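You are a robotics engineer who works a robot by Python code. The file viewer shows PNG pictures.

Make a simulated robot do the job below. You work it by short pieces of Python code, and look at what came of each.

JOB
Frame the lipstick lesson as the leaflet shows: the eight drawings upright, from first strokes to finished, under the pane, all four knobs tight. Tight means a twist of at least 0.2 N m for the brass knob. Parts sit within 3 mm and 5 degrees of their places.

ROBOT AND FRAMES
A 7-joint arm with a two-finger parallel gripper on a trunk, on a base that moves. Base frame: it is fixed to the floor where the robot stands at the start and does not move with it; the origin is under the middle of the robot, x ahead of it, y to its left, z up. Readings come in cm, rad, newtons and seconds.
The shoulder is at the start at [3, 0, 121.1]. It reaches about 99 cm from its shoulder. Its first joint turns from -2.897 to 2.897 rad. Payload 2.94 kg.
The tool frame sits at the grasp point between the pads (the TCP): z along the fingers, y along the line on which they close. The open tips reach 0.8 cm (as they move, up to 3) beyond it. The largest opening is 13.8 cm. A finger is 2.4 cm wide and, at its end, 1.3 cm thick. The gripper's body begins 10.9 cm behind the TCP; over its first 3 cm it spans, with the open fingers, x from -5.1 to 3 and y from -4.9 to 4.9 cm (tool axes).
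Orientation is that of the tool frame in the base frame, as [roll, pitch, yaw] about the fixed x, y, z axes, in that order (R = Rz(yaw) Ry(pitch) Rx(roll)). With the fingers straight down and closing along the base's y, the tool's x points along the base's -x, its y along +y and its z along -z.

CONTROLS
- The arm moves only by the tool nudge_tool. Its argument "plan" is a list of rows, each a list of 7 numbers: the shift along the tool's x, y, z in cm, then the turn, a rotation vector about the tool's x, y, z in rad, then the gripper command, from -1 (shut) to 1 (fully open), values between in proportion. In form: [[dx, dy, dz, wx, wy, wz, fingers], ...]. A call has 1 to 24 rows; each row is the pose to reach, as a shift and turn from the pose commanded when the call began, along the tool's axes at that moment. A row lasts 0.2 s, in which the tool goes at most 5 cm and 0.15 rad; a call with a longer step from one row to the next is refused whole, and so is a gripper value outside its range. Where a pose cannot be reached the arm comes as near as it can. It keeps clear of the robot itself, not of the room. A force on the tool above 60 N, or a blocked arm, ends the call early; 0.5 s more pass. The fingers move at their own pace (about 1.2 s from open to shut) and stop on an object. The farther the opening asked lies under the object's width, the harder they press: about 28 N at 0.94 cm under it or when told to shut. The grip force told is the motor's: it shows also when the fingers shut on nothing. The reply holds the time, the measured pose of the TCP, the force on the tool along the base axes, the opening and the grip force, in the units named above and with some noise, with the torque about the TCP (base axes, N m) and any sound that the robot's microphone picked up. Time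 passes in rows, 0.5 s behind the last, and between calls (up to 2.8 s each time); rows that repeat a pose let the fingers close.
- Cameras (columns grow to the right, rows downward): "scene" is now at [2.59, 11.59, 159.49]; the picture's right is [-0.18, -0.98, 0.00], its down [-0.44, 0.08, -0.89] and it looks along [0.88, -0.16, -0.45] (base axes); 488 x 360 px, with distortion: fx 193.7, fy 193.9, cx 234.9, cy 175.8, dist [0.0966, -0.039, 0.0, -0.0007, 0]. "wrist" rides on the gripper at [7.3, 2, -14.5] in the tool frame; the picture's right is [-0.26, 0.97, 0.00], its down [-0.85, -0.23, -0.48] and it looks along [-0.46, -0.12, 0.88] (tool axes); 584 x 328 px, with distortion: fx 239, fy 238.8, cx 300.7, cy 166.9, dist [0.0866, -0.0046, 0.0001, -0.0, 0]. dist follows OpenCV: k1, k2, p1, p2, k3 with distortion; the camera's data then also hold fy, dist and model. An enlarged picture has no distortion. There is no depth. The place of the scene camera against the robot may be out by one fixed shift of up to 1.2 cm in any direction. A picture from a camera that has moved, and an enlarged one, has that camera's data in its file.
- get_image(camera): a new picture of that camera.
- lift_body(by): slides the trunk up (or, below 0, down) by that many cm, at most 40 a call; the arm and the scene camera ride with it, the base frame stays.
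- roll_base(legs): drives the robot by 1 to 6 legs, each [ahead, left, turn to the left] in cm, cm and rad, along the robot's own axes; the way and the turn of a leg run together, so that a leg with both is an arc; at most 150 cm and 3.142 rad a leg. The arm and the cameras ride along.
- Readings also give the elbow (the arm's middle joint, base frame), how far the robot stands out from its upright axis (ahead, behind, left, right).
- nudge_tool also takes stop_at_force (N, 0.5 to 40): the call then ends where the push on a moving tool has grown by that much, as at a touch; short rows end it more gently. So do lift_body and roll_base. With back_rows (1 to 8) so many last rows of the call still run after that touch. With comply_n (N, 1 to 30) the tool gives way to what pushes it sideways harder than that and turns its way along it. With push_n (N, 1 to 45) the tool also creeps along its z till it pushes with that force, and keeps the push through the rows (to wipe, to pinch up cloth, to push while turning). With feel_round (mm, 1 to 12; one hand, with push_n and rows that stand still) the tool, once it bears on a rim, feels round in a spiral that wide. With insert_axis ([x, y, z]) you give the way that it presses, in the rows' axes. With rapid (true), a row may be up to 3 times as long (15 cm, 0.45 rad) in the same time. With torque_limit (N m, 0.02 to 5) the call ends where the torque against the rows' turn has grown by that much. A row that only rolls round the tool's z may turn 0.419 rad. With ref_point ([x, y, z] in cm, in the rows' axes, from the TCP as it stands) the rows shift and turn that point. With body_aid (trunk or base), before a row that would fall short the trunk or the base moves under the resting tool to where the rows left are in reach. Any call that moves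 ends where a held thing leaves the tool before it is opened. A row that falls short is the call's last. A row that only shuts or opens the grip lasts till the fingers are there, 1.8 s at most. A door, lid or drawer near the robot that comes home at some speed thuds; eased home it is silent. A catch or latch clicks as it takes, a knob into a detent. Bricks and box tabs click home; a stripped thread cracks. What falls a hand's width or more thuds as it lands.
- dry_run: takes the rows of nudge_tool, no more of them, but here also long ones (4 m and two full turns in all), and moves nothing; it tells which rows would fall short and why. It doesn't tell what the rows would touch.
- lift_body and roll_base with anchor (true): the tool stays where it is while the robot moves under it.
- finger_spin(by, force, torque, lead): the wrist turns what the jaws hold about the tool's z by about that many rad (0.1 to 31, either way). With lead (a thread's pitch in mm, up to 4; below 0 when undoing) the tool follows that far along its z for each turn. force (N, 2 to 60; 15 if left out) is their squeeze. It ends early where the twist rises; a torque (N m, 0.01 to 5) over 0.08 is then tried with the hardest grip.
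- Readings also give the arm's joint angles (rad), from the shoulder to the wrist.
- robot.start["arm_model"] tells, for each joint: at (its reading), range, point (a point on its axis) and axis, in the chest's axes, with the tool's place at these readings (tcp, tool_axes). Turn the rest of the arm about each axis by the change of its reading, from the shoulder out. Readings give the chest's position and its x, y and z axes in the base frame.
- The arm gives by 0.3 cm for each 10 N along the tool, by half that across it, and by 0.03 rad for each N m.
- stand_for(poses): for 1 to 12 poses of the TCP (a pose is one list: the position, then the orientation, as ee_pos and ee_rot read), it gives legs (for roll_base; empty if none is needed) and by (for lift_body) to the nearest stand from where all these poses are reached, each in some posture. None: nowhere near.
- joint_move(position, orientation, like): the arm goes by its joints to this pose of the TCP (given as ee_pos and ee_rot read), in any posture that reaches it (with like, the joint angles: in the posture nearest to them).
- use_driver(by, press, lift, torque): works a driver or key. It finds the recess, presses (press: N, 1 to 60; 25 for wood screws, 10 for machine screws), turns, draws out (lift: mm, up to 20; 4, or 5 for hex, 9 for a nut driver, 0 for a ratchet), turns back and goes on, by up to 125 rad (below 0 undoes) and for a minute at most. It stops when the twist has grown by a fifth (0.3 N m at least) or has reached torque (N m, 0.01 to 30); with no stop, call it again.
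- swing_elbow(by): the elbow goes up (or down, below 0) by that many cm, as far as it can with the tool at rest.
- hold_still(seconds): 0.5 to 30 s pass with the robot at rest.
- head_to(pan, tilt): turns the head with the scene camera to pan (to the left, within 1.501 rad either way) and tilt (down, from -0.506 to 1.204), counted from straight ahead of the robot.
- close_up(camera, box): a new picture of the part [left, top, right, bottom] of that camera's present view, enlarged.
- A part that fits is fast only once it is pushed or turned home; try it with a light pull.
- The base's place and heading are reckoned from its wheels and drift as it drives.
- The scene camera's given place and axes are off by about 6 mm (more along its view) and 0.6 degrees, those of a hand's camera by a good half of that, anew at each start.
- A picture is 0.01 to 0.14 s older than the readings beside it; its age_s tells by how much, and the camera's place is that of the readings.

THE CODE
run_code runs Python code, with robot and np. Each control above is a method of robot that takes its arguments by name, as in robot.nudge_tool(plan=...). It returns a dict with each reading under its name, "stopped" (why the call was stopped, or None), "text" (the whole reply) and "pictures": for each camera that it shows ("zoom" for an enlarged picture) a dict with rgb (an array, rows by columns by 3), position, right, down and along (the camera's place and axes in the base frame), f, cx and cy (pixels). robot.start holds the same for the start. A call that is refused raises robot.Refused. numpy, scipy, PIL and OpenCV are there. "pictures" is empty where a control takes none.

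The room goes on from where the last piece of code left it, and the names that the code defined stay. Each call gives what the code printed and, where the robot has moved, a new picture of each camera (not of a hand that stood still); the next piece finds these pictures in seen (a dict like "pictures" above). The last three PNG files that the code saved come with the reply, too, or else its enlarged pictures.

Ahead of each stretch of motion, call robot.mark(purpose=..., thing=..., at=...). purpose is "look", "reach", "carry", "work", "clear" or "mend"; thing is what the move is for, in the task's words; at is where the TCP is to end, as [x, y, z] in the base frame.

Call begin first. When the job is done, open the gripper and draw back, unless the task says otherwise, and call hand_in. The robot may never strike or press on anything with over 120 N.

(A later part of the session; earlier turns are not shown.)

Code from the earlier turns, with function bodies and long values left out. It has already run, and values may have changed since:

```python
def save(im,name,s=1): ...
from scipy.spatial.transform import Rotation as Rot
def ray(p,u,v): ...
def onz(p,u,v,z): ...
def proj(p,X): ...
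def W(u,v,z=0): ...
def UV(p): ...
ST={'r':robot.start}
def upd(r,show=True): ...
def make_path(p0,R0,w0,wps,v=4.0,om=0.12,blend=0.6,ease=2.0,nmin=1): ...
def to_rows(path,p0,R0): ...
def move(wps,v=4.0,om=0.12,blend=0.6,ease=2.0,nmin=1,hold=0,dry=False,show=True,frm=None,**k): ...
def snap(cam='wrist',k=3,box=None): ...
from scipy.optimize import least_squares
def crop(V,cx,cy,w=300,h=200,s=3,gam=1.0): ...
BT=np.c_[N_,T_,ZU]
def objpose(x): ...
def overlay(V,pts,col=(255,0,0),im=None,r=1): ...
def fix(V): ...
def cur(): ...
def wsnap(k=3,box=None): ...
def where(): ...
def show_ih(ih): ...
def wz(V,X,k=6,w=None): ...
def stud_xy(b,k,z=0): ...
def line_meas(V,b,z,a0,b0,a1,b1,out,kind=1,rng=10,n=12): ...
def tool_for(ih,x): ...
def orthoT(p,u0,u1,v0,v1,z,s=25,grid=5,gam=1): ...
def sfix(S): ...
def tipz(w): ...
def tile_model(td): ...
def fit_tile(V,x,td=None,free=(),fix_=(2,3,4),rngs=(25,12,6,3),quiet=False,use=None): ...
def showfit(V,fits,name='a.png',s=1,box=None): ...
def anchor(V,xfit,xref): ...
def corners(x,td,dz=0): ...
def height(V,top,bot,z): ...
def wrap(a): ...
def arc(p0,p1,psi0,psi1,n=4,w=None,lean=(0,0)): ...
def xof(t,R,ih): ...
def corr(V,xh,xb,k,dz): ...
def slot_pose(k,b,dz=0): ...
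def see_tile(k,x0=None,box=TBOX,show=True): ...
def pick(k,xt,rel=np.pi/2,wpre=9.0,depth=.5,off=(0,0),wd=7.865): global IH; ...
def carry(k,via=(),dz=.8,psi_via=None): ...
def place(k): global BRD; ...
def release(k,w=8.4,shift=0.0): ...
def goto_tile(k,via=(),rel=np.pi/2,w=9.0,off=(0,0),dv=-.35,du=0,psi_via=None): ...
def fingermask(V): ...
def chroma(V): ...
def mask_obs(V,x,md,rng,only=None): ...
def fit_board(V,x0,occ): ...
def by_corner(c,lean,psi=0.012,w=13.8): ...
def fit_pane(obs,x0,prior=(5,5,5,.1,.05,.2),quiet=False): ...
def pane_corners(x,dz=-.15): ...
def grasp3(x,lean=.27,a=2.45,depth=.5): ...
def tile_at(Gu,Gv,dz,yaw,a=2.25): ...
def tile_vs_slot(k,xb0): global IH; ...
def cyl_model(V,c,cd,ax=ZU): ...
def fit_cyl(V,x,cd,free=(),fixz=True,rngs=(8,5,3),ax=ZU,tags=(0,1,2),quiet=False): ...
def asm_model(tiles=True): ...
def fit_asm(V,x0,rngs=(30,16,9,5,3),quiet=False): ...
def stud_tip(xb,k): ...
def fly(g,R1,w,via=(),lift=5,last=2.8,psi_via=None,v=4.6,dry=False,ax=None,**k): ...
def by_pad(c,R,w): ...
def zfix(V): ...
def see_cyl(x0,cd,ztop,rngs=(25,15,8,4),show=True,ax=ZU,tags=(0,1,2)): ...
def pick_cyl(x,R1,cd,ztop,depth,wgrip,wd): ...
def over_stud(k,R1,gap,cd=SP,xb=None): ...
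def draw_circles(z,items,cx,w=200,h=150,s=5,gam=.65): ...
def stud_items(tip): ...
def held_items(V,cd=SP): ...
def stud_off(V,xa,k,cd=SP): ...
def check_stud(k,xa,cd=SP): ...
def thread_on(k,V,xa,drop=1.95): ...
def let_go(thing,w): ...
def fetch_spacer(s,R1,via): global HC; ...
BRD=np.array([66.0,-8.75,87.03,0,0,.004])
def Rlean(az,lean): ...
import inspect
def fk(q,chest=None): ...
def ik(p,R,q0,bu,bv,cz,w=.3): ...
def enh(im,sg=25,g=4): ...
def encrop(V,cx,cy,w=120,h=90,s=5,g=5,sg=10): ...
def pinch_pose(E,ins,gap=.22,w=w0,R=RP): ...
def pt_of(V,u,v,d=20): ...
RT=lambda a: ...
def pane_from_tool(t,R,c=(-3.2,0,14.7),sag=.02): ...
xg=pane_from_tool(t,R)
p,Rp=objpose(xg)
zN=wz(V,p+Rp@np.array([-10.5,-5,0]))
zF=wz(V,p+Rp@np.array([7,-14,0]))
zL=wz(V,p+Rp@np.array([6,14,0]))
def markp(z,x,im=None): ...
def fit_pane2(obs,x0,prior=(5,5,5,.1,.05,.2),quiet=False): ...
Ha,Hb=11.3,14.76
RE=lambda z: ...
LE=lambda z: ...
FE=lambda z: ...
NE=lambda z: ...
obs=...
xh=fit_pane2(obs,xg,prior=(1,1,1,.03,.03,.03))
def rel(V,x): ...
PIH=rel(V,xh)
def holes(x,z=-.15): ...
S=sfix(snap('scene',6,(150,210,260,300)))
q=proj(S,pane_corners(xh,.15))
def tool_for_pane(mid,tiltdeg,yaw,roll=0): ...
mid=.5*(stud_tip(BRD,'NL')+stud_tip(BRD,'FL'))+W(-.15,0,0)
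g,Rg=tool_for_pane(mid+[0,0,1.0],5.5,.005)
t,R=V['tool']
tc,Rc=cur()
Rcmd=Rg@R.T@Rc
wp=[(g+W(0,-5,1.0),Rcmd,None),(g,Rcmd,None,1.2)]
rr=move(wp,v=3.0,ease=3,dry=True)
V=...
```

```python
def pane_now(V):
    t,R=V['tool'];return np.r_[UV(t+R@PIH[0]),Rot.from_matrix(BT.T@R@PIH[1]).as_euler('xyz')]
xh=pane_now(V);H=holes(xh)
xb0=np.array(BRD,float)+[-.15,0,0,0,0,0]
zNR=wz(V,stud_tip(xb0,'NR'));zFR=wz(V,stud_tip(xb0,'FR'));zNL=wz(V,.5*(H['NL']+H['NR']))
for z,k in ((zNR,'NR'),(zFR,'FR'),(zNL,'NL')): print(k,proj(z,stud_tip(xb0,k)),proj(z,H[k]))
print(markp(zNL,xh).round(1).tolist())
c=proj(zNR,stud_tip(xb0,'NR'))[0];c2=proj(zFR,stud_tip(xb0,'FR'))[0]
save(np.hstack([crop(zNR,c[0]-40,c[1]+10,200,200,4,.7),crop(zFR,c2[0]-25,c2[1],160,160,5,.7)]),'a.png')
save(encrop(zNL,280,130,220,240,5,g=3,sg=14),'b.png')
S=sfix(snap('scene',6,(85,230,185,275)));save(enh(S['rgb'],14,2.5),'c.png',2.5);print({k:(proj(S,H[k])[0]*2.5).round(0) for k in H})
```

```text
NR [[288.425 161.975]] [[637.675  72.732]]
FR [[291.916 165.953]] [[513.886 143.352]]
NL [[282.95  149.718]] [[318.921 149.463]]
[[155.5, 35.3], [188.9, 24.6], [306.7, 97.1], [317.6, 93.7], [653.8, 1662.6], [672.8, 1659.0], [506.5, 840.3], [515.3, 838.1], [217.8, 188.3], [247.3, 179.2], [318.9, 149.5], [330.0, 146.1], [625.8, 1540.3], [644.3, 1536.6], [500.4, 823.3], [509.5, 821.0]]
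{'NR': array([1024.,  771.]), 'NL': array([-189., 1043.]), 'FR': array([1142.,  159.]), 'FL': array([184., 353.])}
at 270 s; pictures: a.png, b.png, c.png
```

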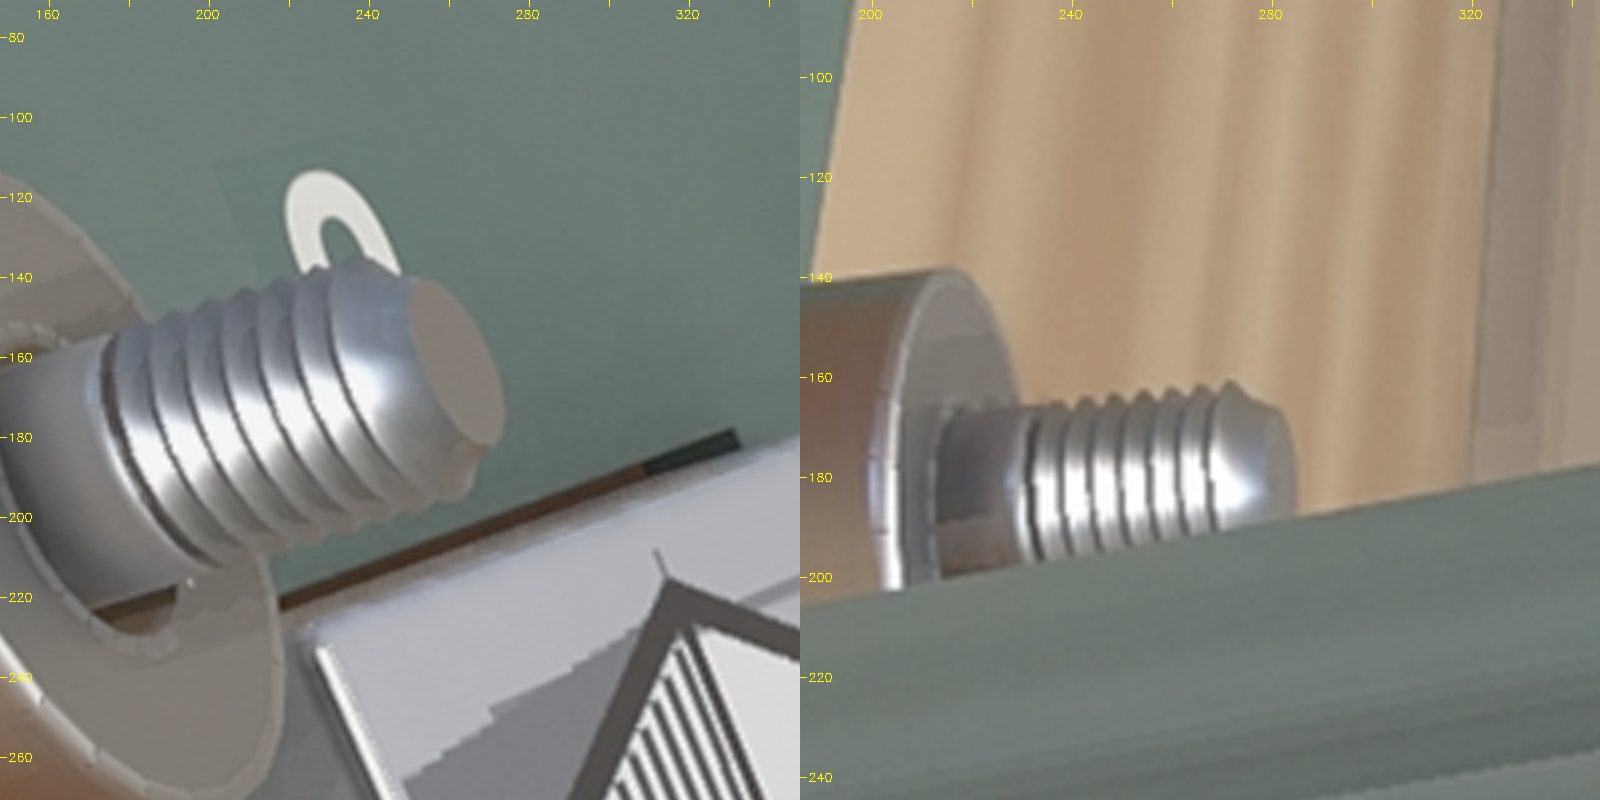

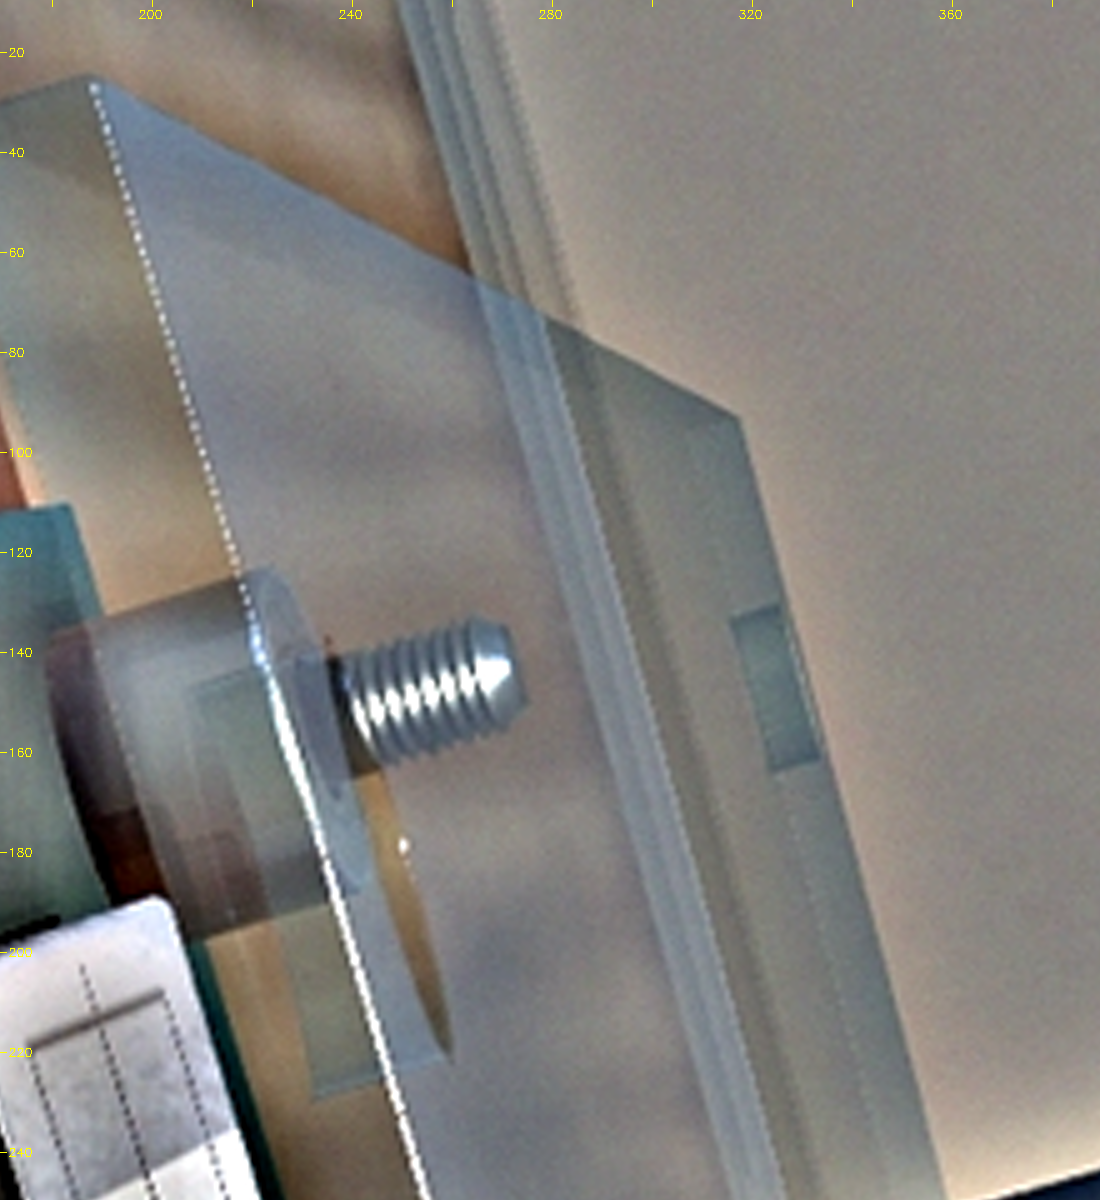

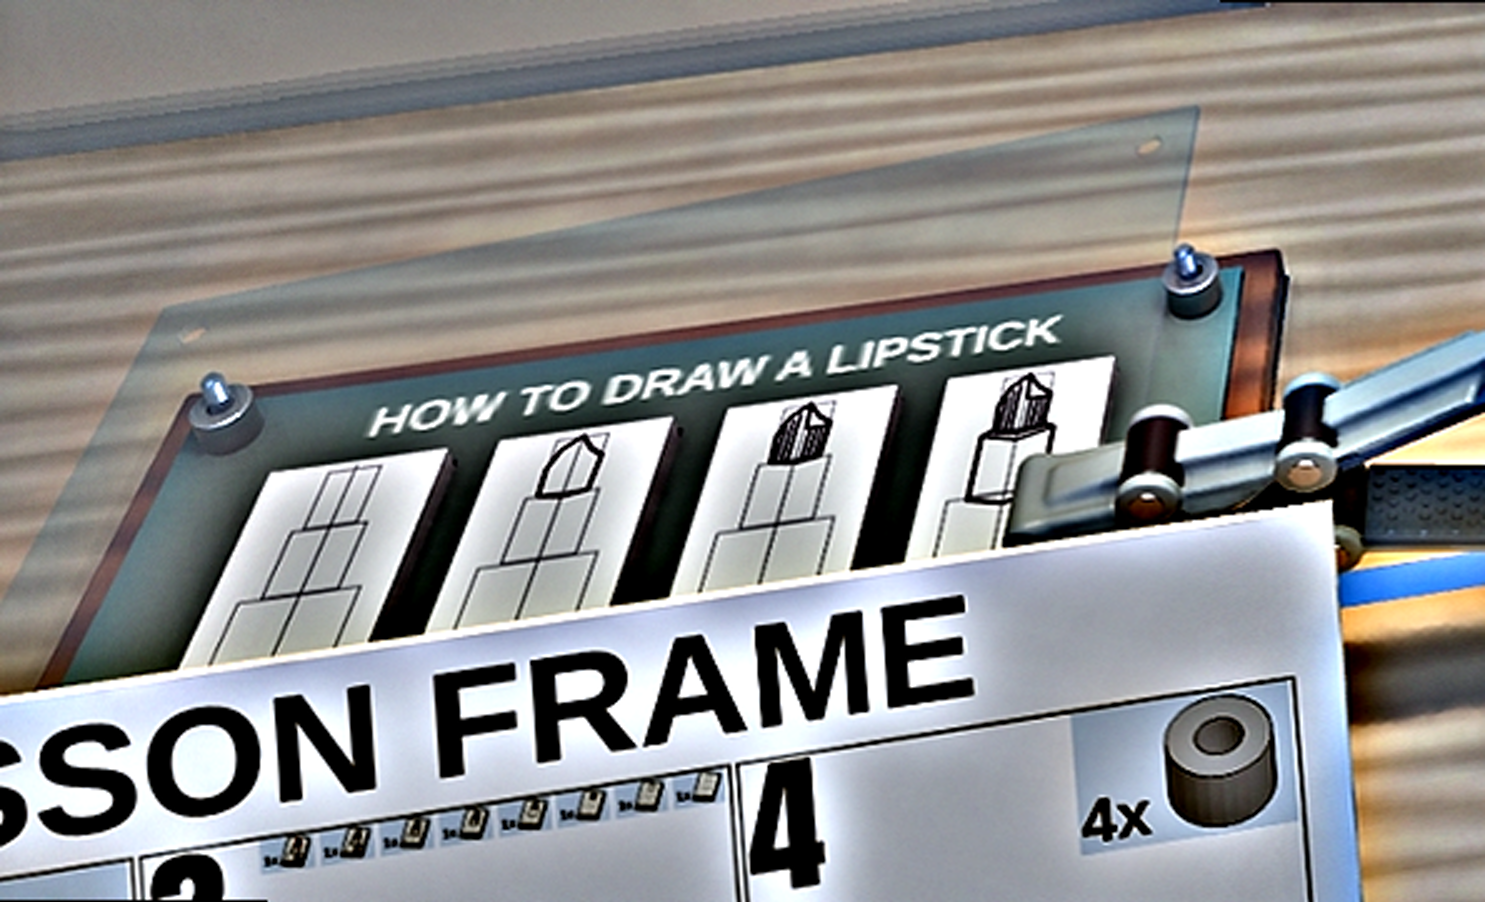

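```python
SGN=dict(NR=(-1,-1),NL=(-1,1),FR=(1,-1),FL=(1,1))
def tips(x):
    p,R=objpose(x);return {k:p+R@np.array([a*10.04,b*13.5,2.22]) for k,(a,b) in SGN.items()}
def fit_tips(obs,x0):
    x0=np.array(x0,float);x0[3:5]=0
    def res(x):
        T=tips(x);return np.r_[np.concatenate([proj(V,T[k])[0]-uv for V,k,uv in obs]),(x-x0)/np.array([1,1,1,.008,.008,.02])]
    s=least_squares(res,x0);print('board',s.x.round(4).tolist(),s.fun[:-6].round(1),np.sqrt(np.diag(np.linalg.inv(s.jac.T@s.jac))).round(3));return s.x
xb1=fit_tips([(zNR,'NR',(262,161)),(zFR,'FR',(282,181.5)),(zNL,'NL',(273.3,141.8))],xb0)
zF=wz(V,H['FR']+W(-3,0,0))
obs=[(zNL,'pt',(-Ha,-Hb,.15),(188.5,24.5)),(zNL,'pt',(-Ha,Hb,.15),(317.7,93.2)),(zNL,'line',LE(.15),(358,247)),
 (zNL,'tan',(-10.04,13.5,1),(321,131.5)),(zNL,'tan',(-10.04,13.5,-1),(328.5,163)),(zNL,'tan',(-10.04,-13.5,1),(215,145.5)),(zNL,'tan',(-10.04,-13.5,-1),(246,225))]
# carry the earlier far-side readings over (the pane rides with the camera)
def ride(z,V):
    z=dict(z);z['tool']=V['tool'];return fix(z)
zFo=ride(obs_old[5][0],V) if 'obs_old' in globals() else None
xh2=fit_pane2(obs,xh,prior=(.1,.03,.03,.003,.002,.01));print(xh)
H=holes(xh2);T=tips(xb1)
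for k in H: print(k,UV(H[k]-T[k]),UV(T[k]))
# scene check
for k,hp,tp in (('FL',(192,336),(212,380)),('FR',(1149,146),(1186,251))):
    a=onz(S,hp[0]/2.5,hp[1]/2.5,H[k][2]+.15);b=onz(S,tp[0]/2.5,tp[1]/2.5,T[k][2]);print('scene',k,UV(a-b),UV(b))
xa,f=fit_asm(V,xb1,rngs=(12,8,5,3));showfit(V,[f])
```

```text
board [65.7674, -9.1703, 86.918, -0.0016, 0.0025, 0.01] [-0.  0.  0. -0.  0.  0.] [0.013 0.021 0.016 0.001 0.001 0.001]
pane [66.1245, -8.7275, 91.6791, -0.1016, 0.0008, 0.0013] res [ 0.3  0.8 -0.2  0.1  0.3  0.3 -0.4 -0.4 -0.8] sd [0.008 0.029 0.019 0.001 0.002 0.001]
[66.126 -8.718 91.679 -0.102  0.001  0.001]
NR [0.234 0.581 3.723] [ 55.868 -22.766  89.184]
NL [0.468 0.443 1.027] [55.599  4.232 89.142]
FR [0.235 0.405 3.757] [ 75.947 -22.566  89.134]
FL [0.469 0.268 1.061] [75.678  4.433 89.092]
scene FL [0.585 0.414 1.211] [76.05   4.221 89.092]
scene FR [0.448 0.529 3.907] [ 76.097 -22.841  89.134]
assembly [65.693 -9.07  86.847] [-0.0007, 0.001, 0.0098] n 174 in 173 med 0.2
at 270 s; pictures: a.png
```

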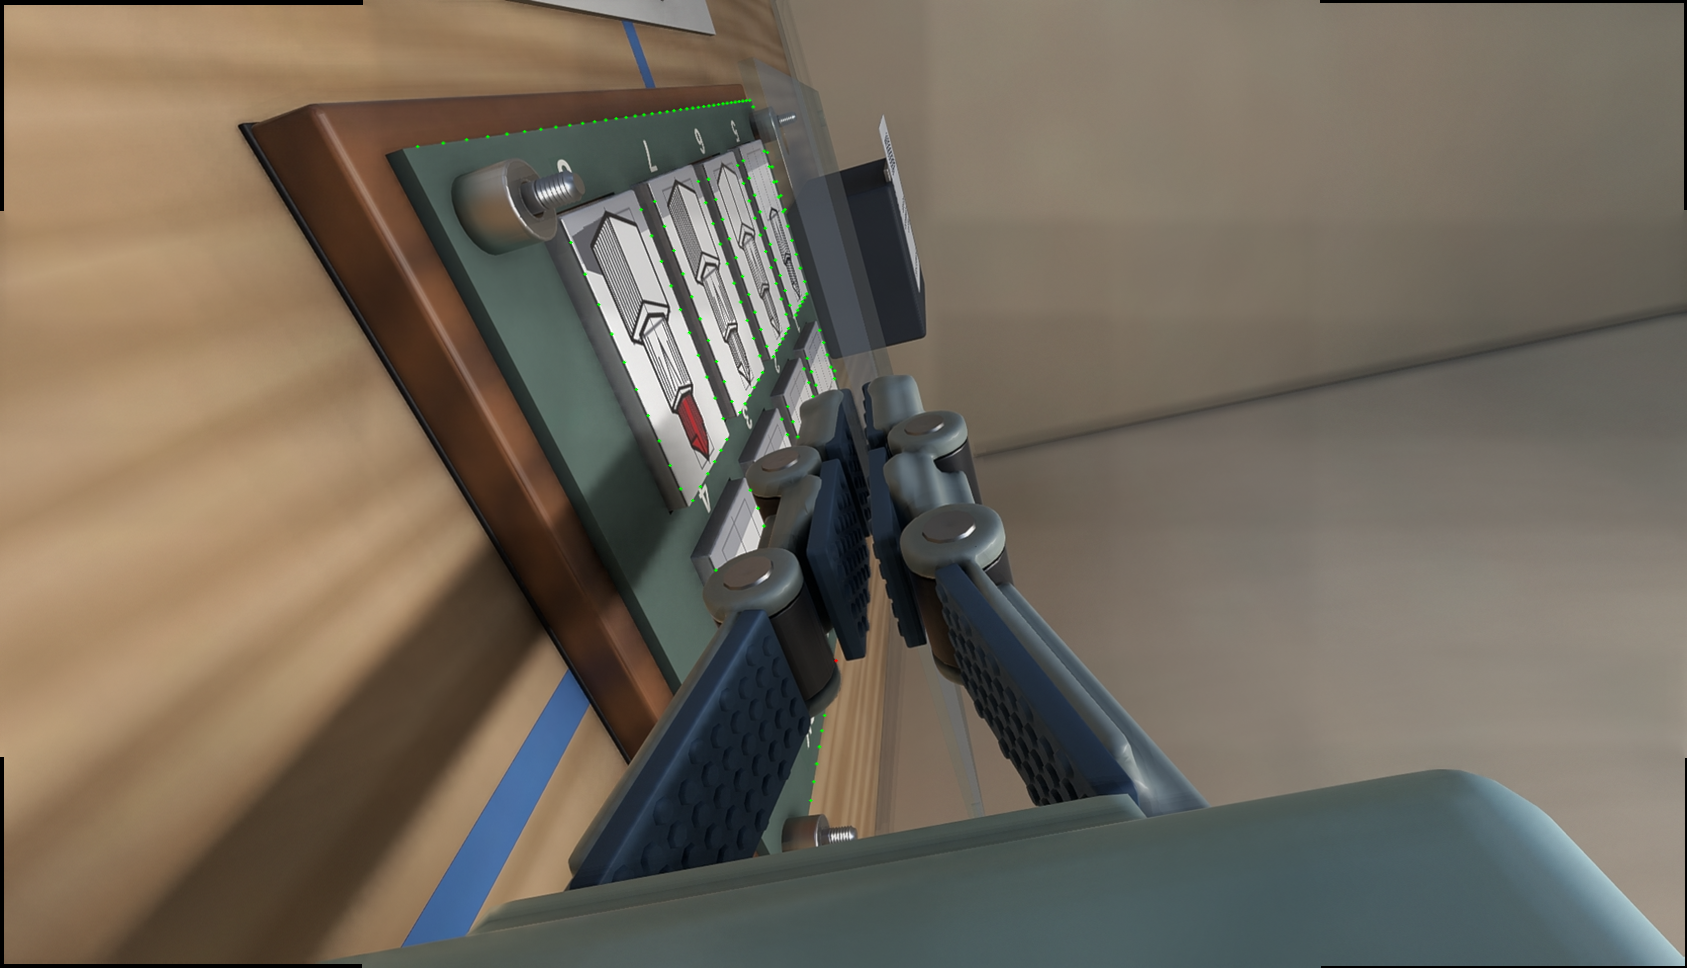

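```python
PIH=rel(V,xh2)
pa,Ra=objpose(xa);T_in_a={k:Ra.T@(T[k]-pa) for k in T}
for k in T_in_a: T_in_a[k][1]+=.03
def tips_a(xa):
    p,R=objpose(xa);return {k:p+R@T_in_a[k] for k in T_in_a}
def pane_target(xa,gap,tiltdeg,d=(0,0)):
    T=tips_a(xa);a=UV(T['FL']-T['NL']);yaw=np.arctan2(a[1],a[0]);roll=-a[2]/20.08
    return tool_for_pane(.5*(T['FL']+T['NL'])+W(d[0],d[1],gap),tiltdeg,yaw,roll)
def pane_check(xa):
    V=wsnap();xa,f=fit_asm(V,xa,rngs=(14,8,5,3));xh=pane_now(V);H=holes(xh);T=tips_a(xa)
    for k in H: print(k,UV(H[k]-T[k]))
    z=wz(V,.5*(H['NL']+H['NR']));c=proj(z,H['NL'])[0]
    im=encrop(z,c[0]-35,c[1],180,200,5,g=2.5,sg=14);x0,y0=int(c[0]-35-90),int(c[1]-100)
    q=(np.vstack([markp(z,xh),proj(z,T['NL'])])-[x0,y0])*5+2;save(overlay(z,q,(255,0,0),im),'a.png')
    S=sfix(snap('scene',6,(85,230,185,275)));ims=[]
    for k in ('FL','FR'):
        c=proj(S,T[k]+W(.3,-.25,0))[0];ims.append(encrop(S,c[0],c[1]-5,60,70,12,g=2.5,sg=10))
    save(np.hstack(ims),'b.png')
    return V,xa,S,H,T
g,Rg=pane_target(xa,.3,5.5);t,R=V['tool'];print(UV(g-t),Rot.from_matrix(Rg@R.T).as_rotvec(),UV(cur()[0]-t))
r=move([(g+[0,0,.3],Rg,None,.4),(g,Rg,None,.3)],om=.01,ease=1,blend=.3,hold=1,frm=V['tool'])
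print(r['ft_torque'])
V,xa,S,H,T=pane_check(xa)
```

```text
[-0.22  -0.366 -0.895] [0.005 0.002 0.009] [0. 0. 0.]
t 270.9 stopped None pos [65.49, -14.95, 92.29] uvz [ 62.929 -23.502  92.29 ] rot [1.642, 0.004, -2.998] F [0.2, -0.4, -2.6] T [-0.36, 0.03, 0.01] open 0.28 25.1 q [0.209, 1.517, 0.492, 1.148, 1.11, 1.187, -0.956] base [10.65, -54.03, 0.134] chest [10.28, -54.09, 121.19]
   ["joints allow a turn about the tool's z of: [4.014, -2.618]"]
[-0.36, 0.03, 0.01]
assembly [65.579 -9.    86.89 ] [-0.0001, 0.0016, 0.0112] n 152 in 149 med 0.23
NR [-0.015  0.111  2.818]
NL [-0.001 -0.01   0.291]
FR [-0.015  0.1    2.868]
FL [-0.    -0.021  0.342]
at 271 s; pictures: scene, wrist, a.png, b.png
```

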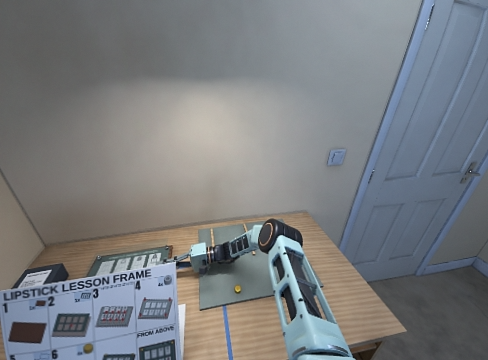

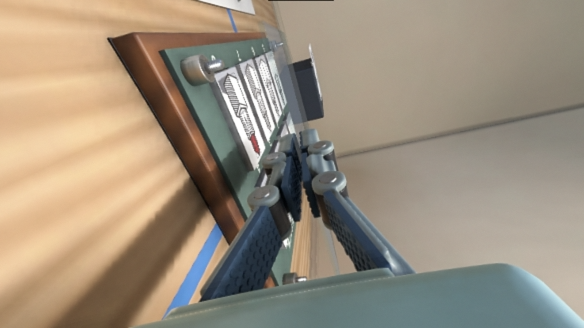

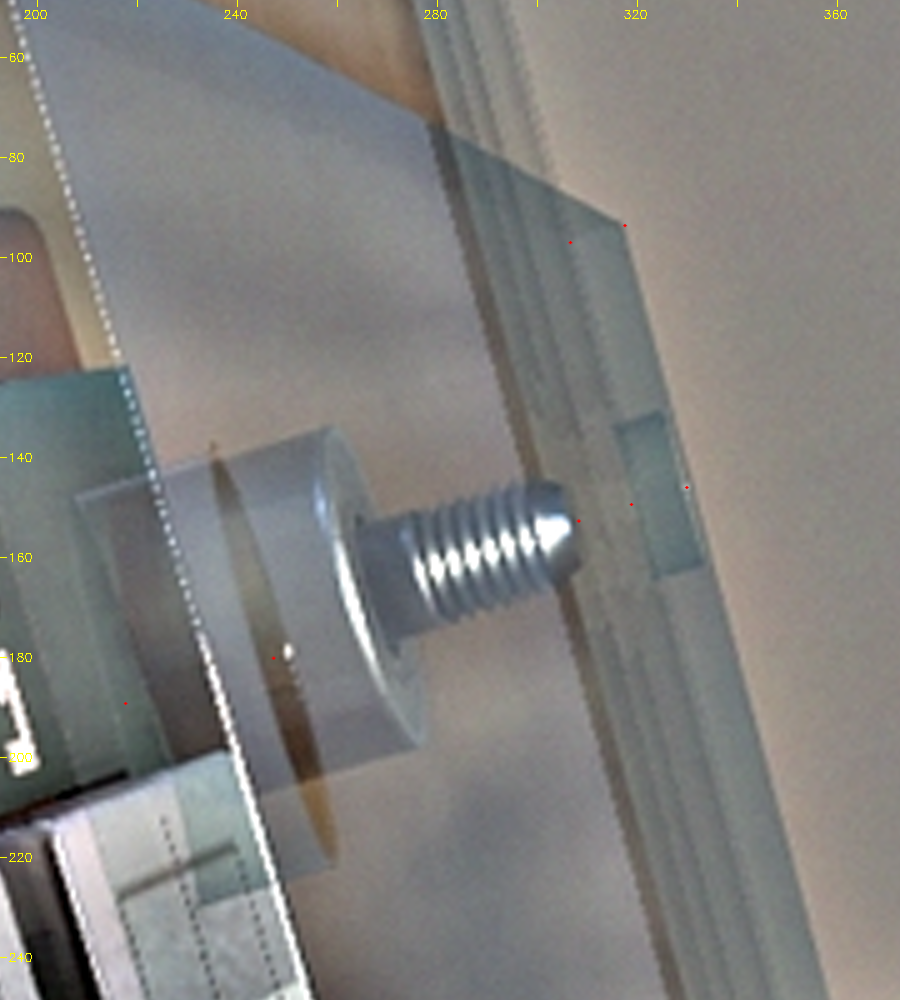

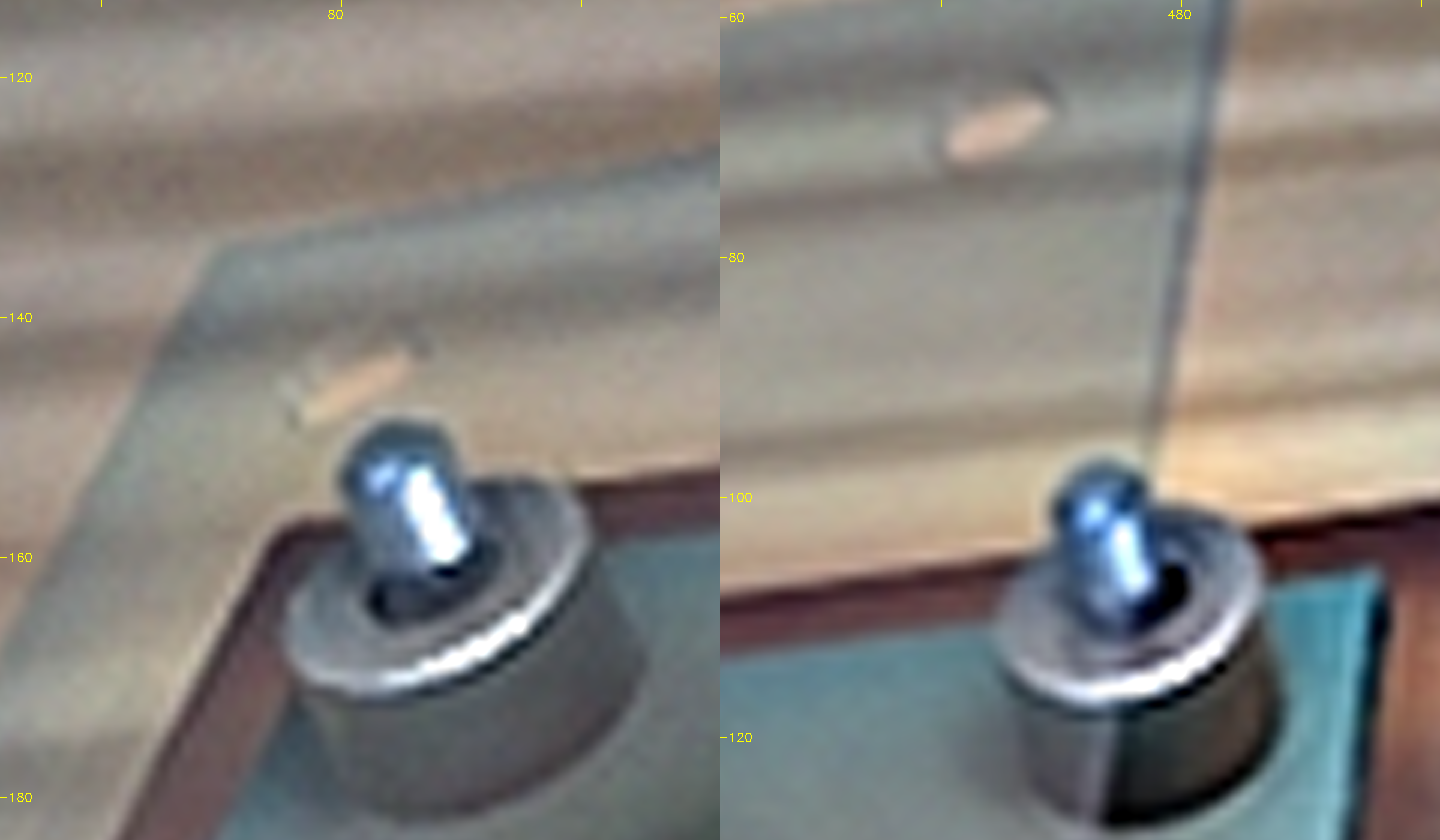

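```python
for k,hp,tp in (('FL',(81.2,145.6),(84.3,151.2)),('FR',(464.6,69),(473.2,99.5))):
    a=onz(S,hp[0],hp[1],H[k][2]+.15);b=onz(S,tp[0],tp[1],T[k][2]);print('scene',k,UV(a-b),UV(b))
    d=b-S['position'];print('  dir',UV(d)/abs(d[2]))
```

```text
scene FL [0.084 0.1   0.492] [76.096  4.249 89.138]
  dir [ 1.023  0.669 -1.   ]
scene FR [0.118 0.177 3.018] [ 76.181 -22.758  89.163]
  dir [ 1.025  0.278 -1.   ]
at 271 s; pictures: none, as the robot has not moved
```

```python
t,R=V['tool']
r=move([(t+W(0,-.02,-.45),R,None,.2),(t+W(0,-.03,-1.3),R,None,.25)],ease=1,blend=.3,hold=2,frm=V['tool'],stop_at_force=4)
print(r['mean force'],r['ft_torque'])
V,xa,S,H,T=pane_check(xa)
```

```text
t 272.9 stopped None pos [65.47, -14.89, 91.1] uvz [ 62.917 -23.44   91.1  ] rot [1.642, 0.002, -2.998] F [-0.1, 0.9, -2.7] T [-0.36, 0.01, -0.06] open 0.28 26.1 q [0.185, 1.539, 0.459, 1.115, 1.136, 1.21, -0.965] base [10.65, -54.03, 0.134] chest [10.38, -53.97, 120.95]
   ['mean force: [-0.28, 0.49, -2.38]', "joints allow a turn about the tool's z of: [4.014, -2.618]"]
[-0.28, 0.49, -2.38] [-0.36, 0.01, -0.06]
assembly [65.618 -9.008 86.698] [-0.0014, 0.0016, 0.0112] n 159 in 156 med 0.22
NR [0.023 0.153 1.504]
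NL [ 0.042  0.029 -1.022]
FR [0.023 0.138 1.546]
FL [ 0.043  0.014 -0.979]
at 273 s; pictures: scene, wrist, a.png, b.png
```

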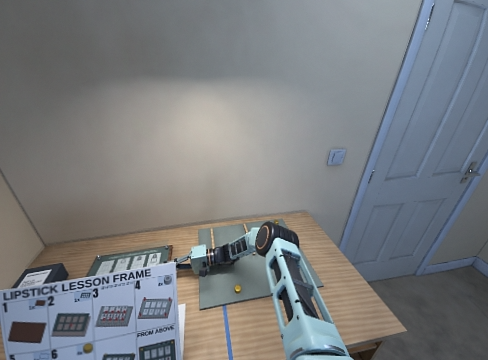

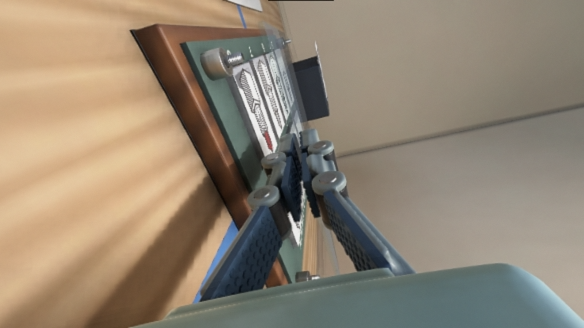

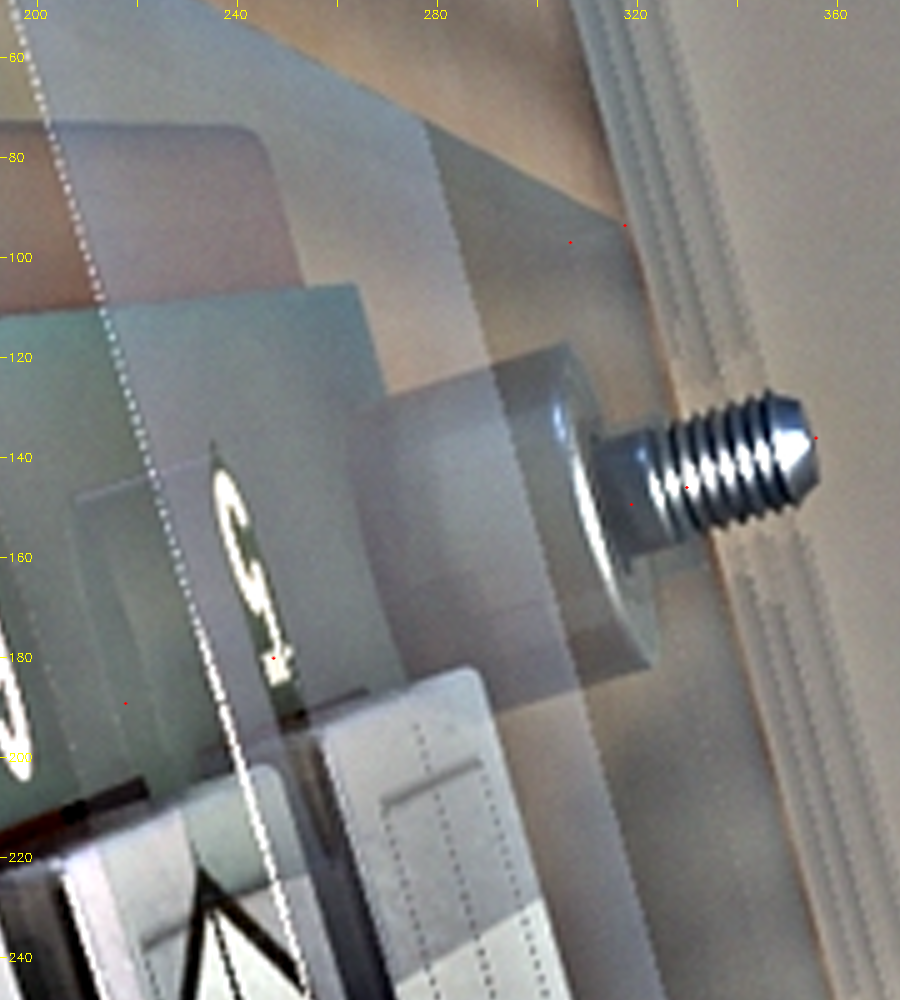

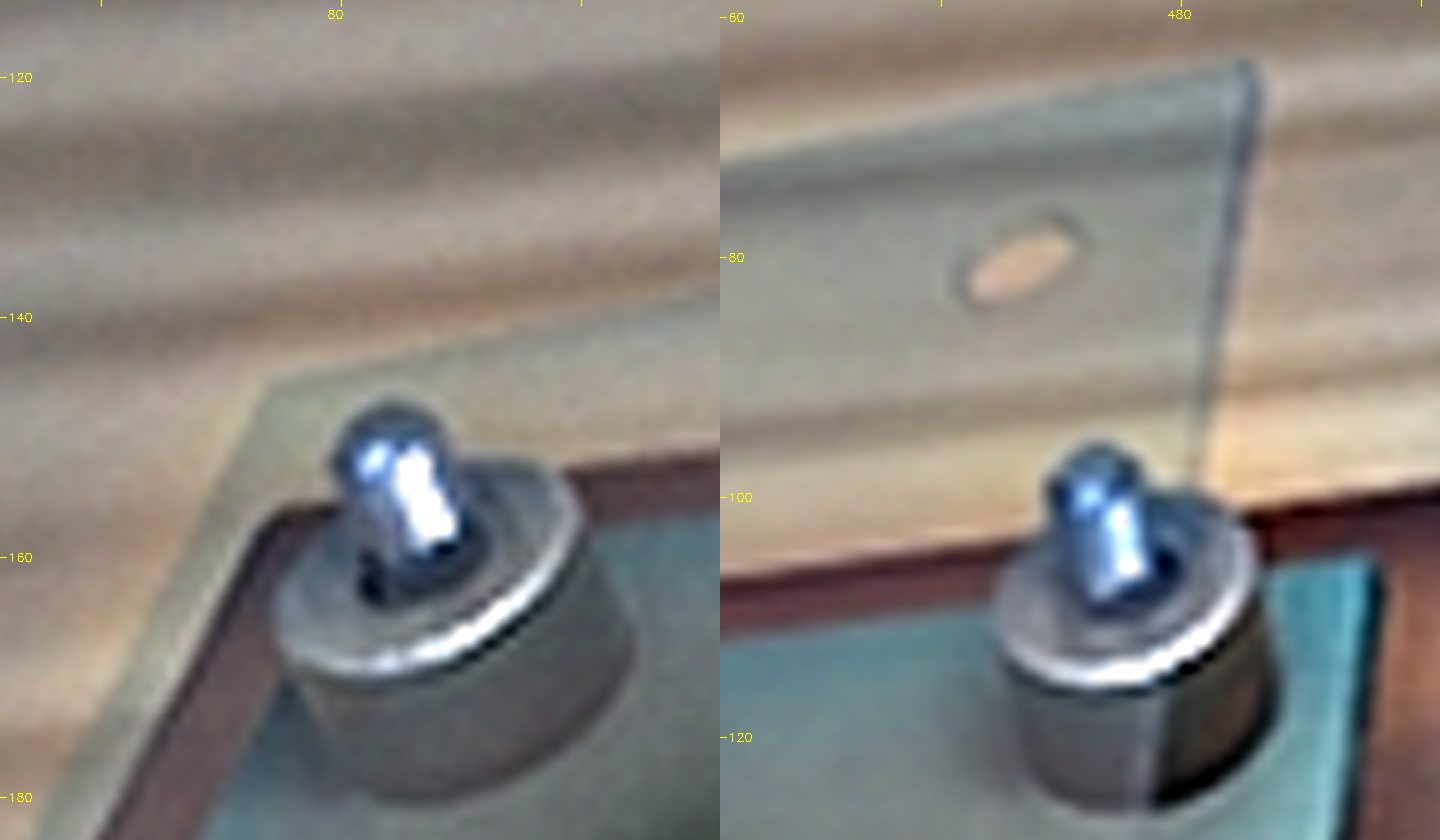

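```python
t,R=V['tool'];xh=pane_now(V);c=pane_corners(xh);ce=(R.T@(c-t).T).T;s=(0-ce[2,0])/(ce[1,0]-ce[2,0]);E0=t+R@(ce[2]+s*(ce[1]-ce[2]))
ztip=.5*(T['NR'][2]+T['FR'][2]);print(UV(E0),ztip,R.T@(E0-t))
a0=np.arcsin(-R[2,2]);print(np.degrees(a0))
def Ra(a): return R@Rot.from_rotvec([np.radians(a)-a0,0,0]).as_matrix()
print(np.degrees(np.arcsin(-Ra(11)[2,2])))
def rest_pose(ze,L,a,w=1.4):
    Rr=Ra(a);E=E0+W(0,-.12,0);E[2]=ze
    return E+Rr[:,1]*(w/2+.04+.06*L)+Rr[:,2]*(L-tipz(w)),Rr
pB,RB=rest_pose(E0[2]-.9,1.6,8.5);pC,RC=rest_pose(ztip+.15,1.35,10.5);pD,RD=rest_pose(ztip-.5,1.3,11)
print(UV(t),UV(pB),UV(pC),UV(pD))
path=[(t,R,1.4)]+make_path(t,R,1.4,[(pB,RB,None,.45),(pC,RC,None,.35),(pD,RD,None,.25)],om=.03,blend=.5,ease=1.5)
path+=[path[-1]]*2
print(len(path))
r=upd(robot.nudge_tool(plan=to_rows(path,t,R),stop_at_force=5));ST['w']=1.4
print(r['mean force'] if 'mean force' in r else None,r['ft_torque'])
V=wsnap();save(V['rgb'][:900,300:1300],'a.png',1.2)
S=sfix(snap('scene',6,(85,230,185,275)));save(enh(S['rgb'],14,2.5),'b.png',2.5)
```

```text
[ 62.866 -23.713  90.668] 89.0193402786074 [-0.    -0.08  -0.158]
4.085743094943079
10.999986619671926
[ 62.864 -23.55   90.737] [ 62.878 -24.913  90.774] [ 62.881 -25.125  90.244] [ 62.882 -25.166  89.612]
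12
t 275.7 stopped None pos [65.71, -16.51, 89.93] uvz [ 62.94  -25.078  89.93 ] rot [1.755, 0.001, -2.993] F [0.2, -0.3, -1.6] T [-0.04, 0.03, -0.02] open 1.4 0.6 q [0.188, 1.473, 0.414, 1.168, 1.108, 1.15, -0.946] base [10.66, -54.03, 0.134] chest [10.36, -53.99, 120.95]
   ['mean force: [-0.13, -0.1, -1.12]', "joints allow a turn about the tool's z of: [4.014, -2.793]"]
[-0.13, -0.1, -1.12] [-0.04, 0.03, -0.02]
at 276 s; pictures: scene, wrist, a.png, b.png
```

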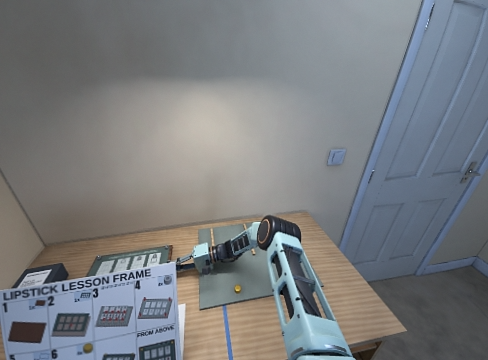

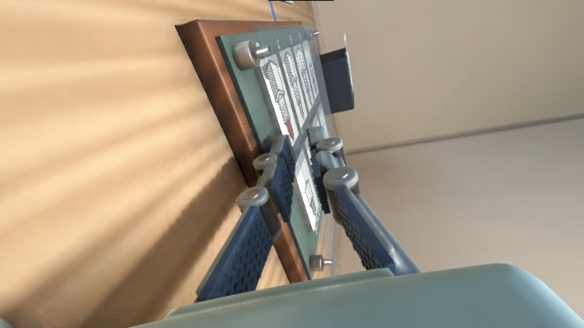

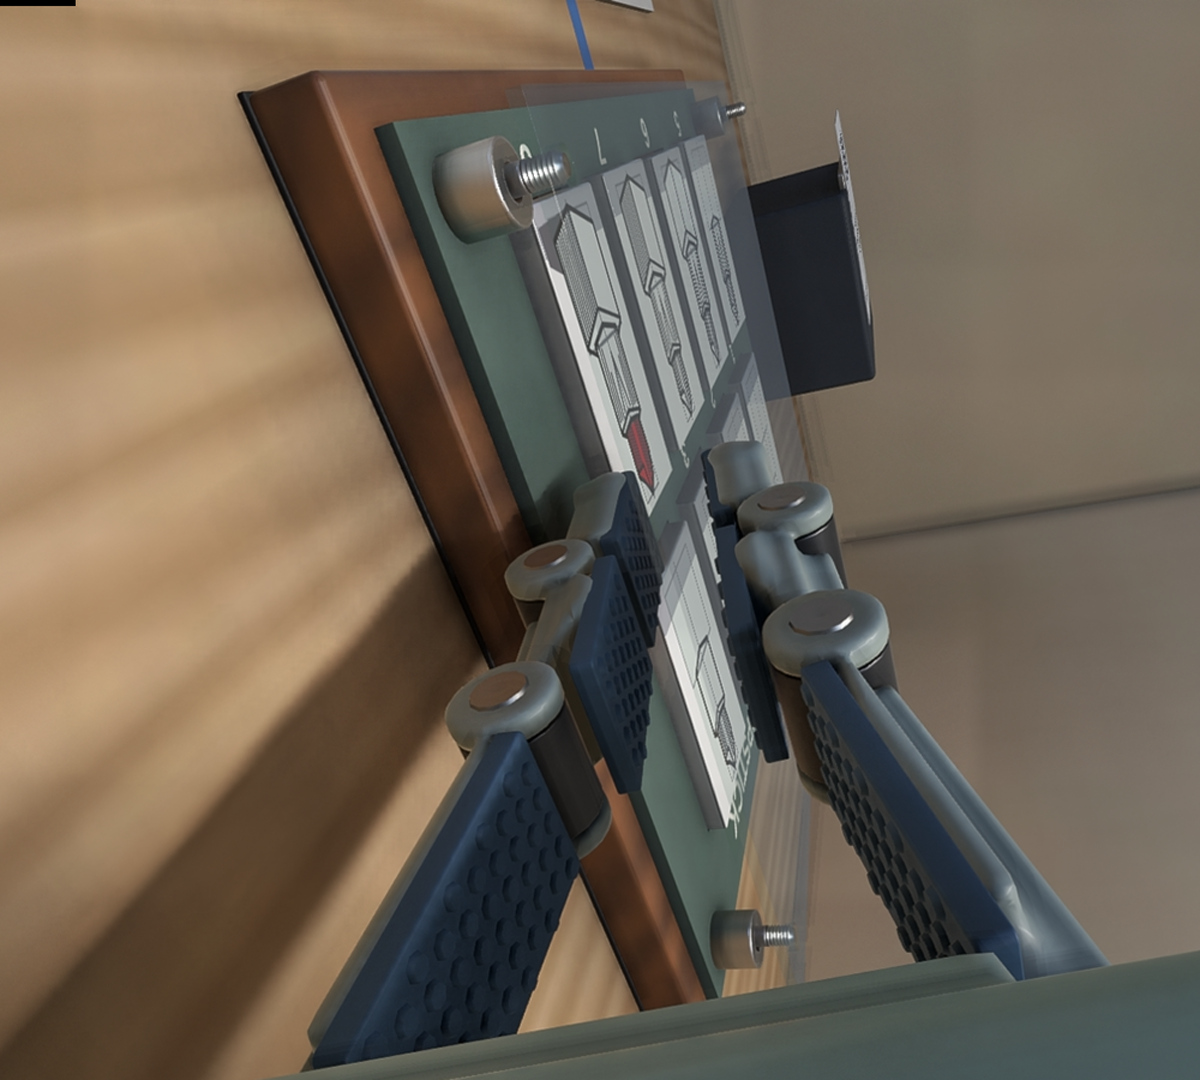

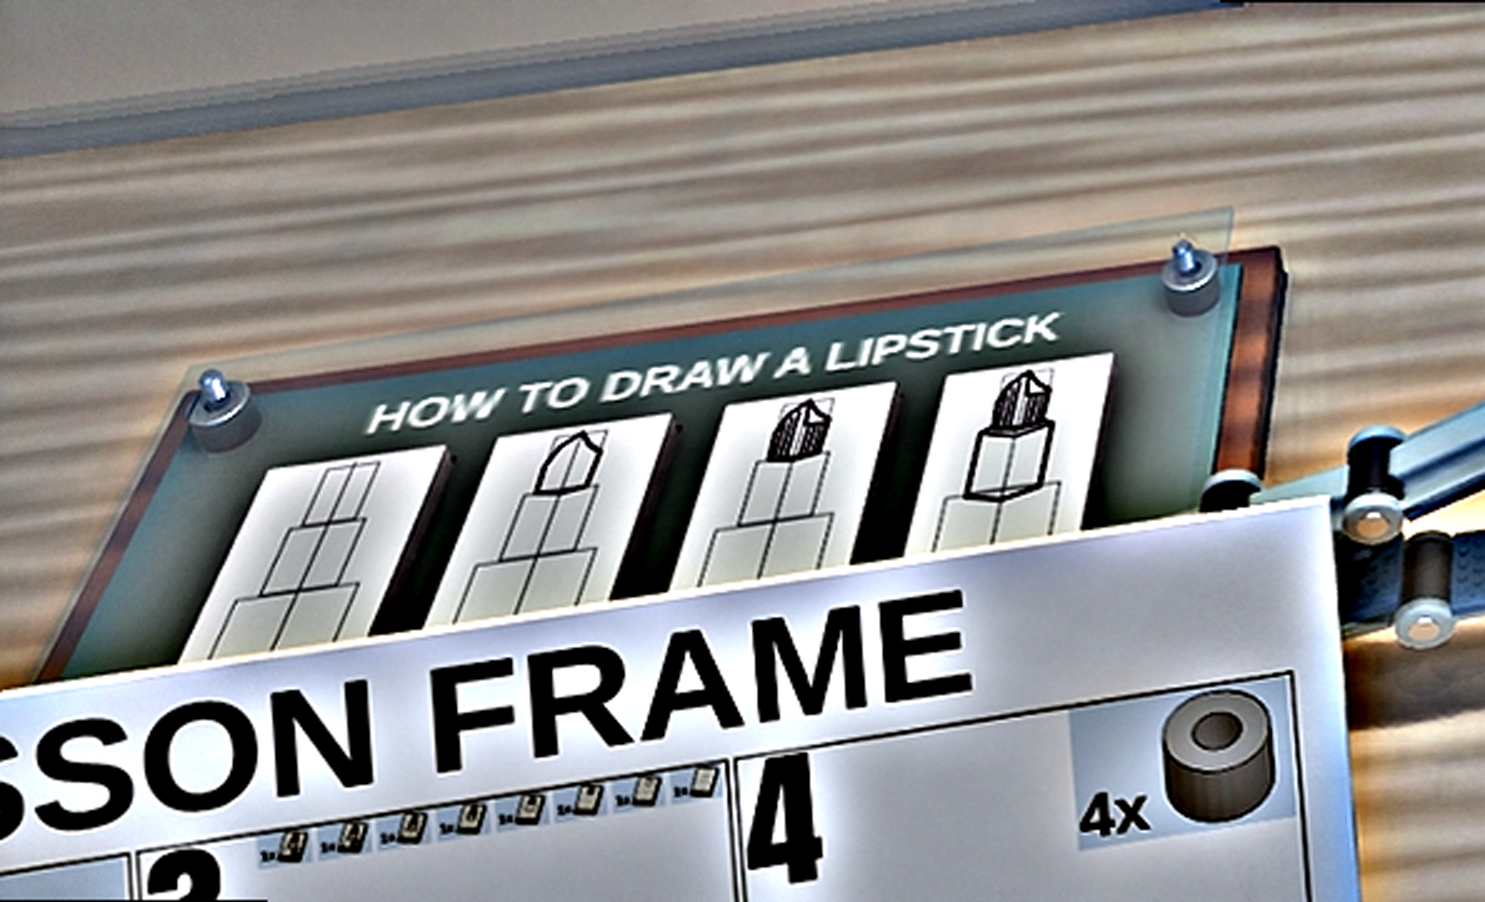

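```python
xa,f=fit_asm(V,xa,rngs=(20,12,8,5,3));T=tips_a(xa);ims=[]
for k in ('NR','FR'):
    z=wz(V,T[k]);c=proj(z,T[k])[0];ims.append(encrop(z,c[0]-20,c[1],200,200,4,g=2.5,sg=14))
save(np.hstack(ims),'a.png');t,R=V['tool']
tipo=t+R@np.array([0,-.74-1.3,tipz(1.4)]);print(UV(t),'finger tip underside',UV(tipo),'mat',xa[2],'tips',T['NR'][2])
```

```text
assembly [65.623 -9.233 86.891] [-0.0031, 0.0035, 0.0231] n 151 in 139 med 0.36
[ 62.978 -25.171  89.865] finger tip underside [ 62.952 -22.781  87.339] mat 86.89139694011422 tips 89.28561204962837
at 276 s; pictures: a.png
```

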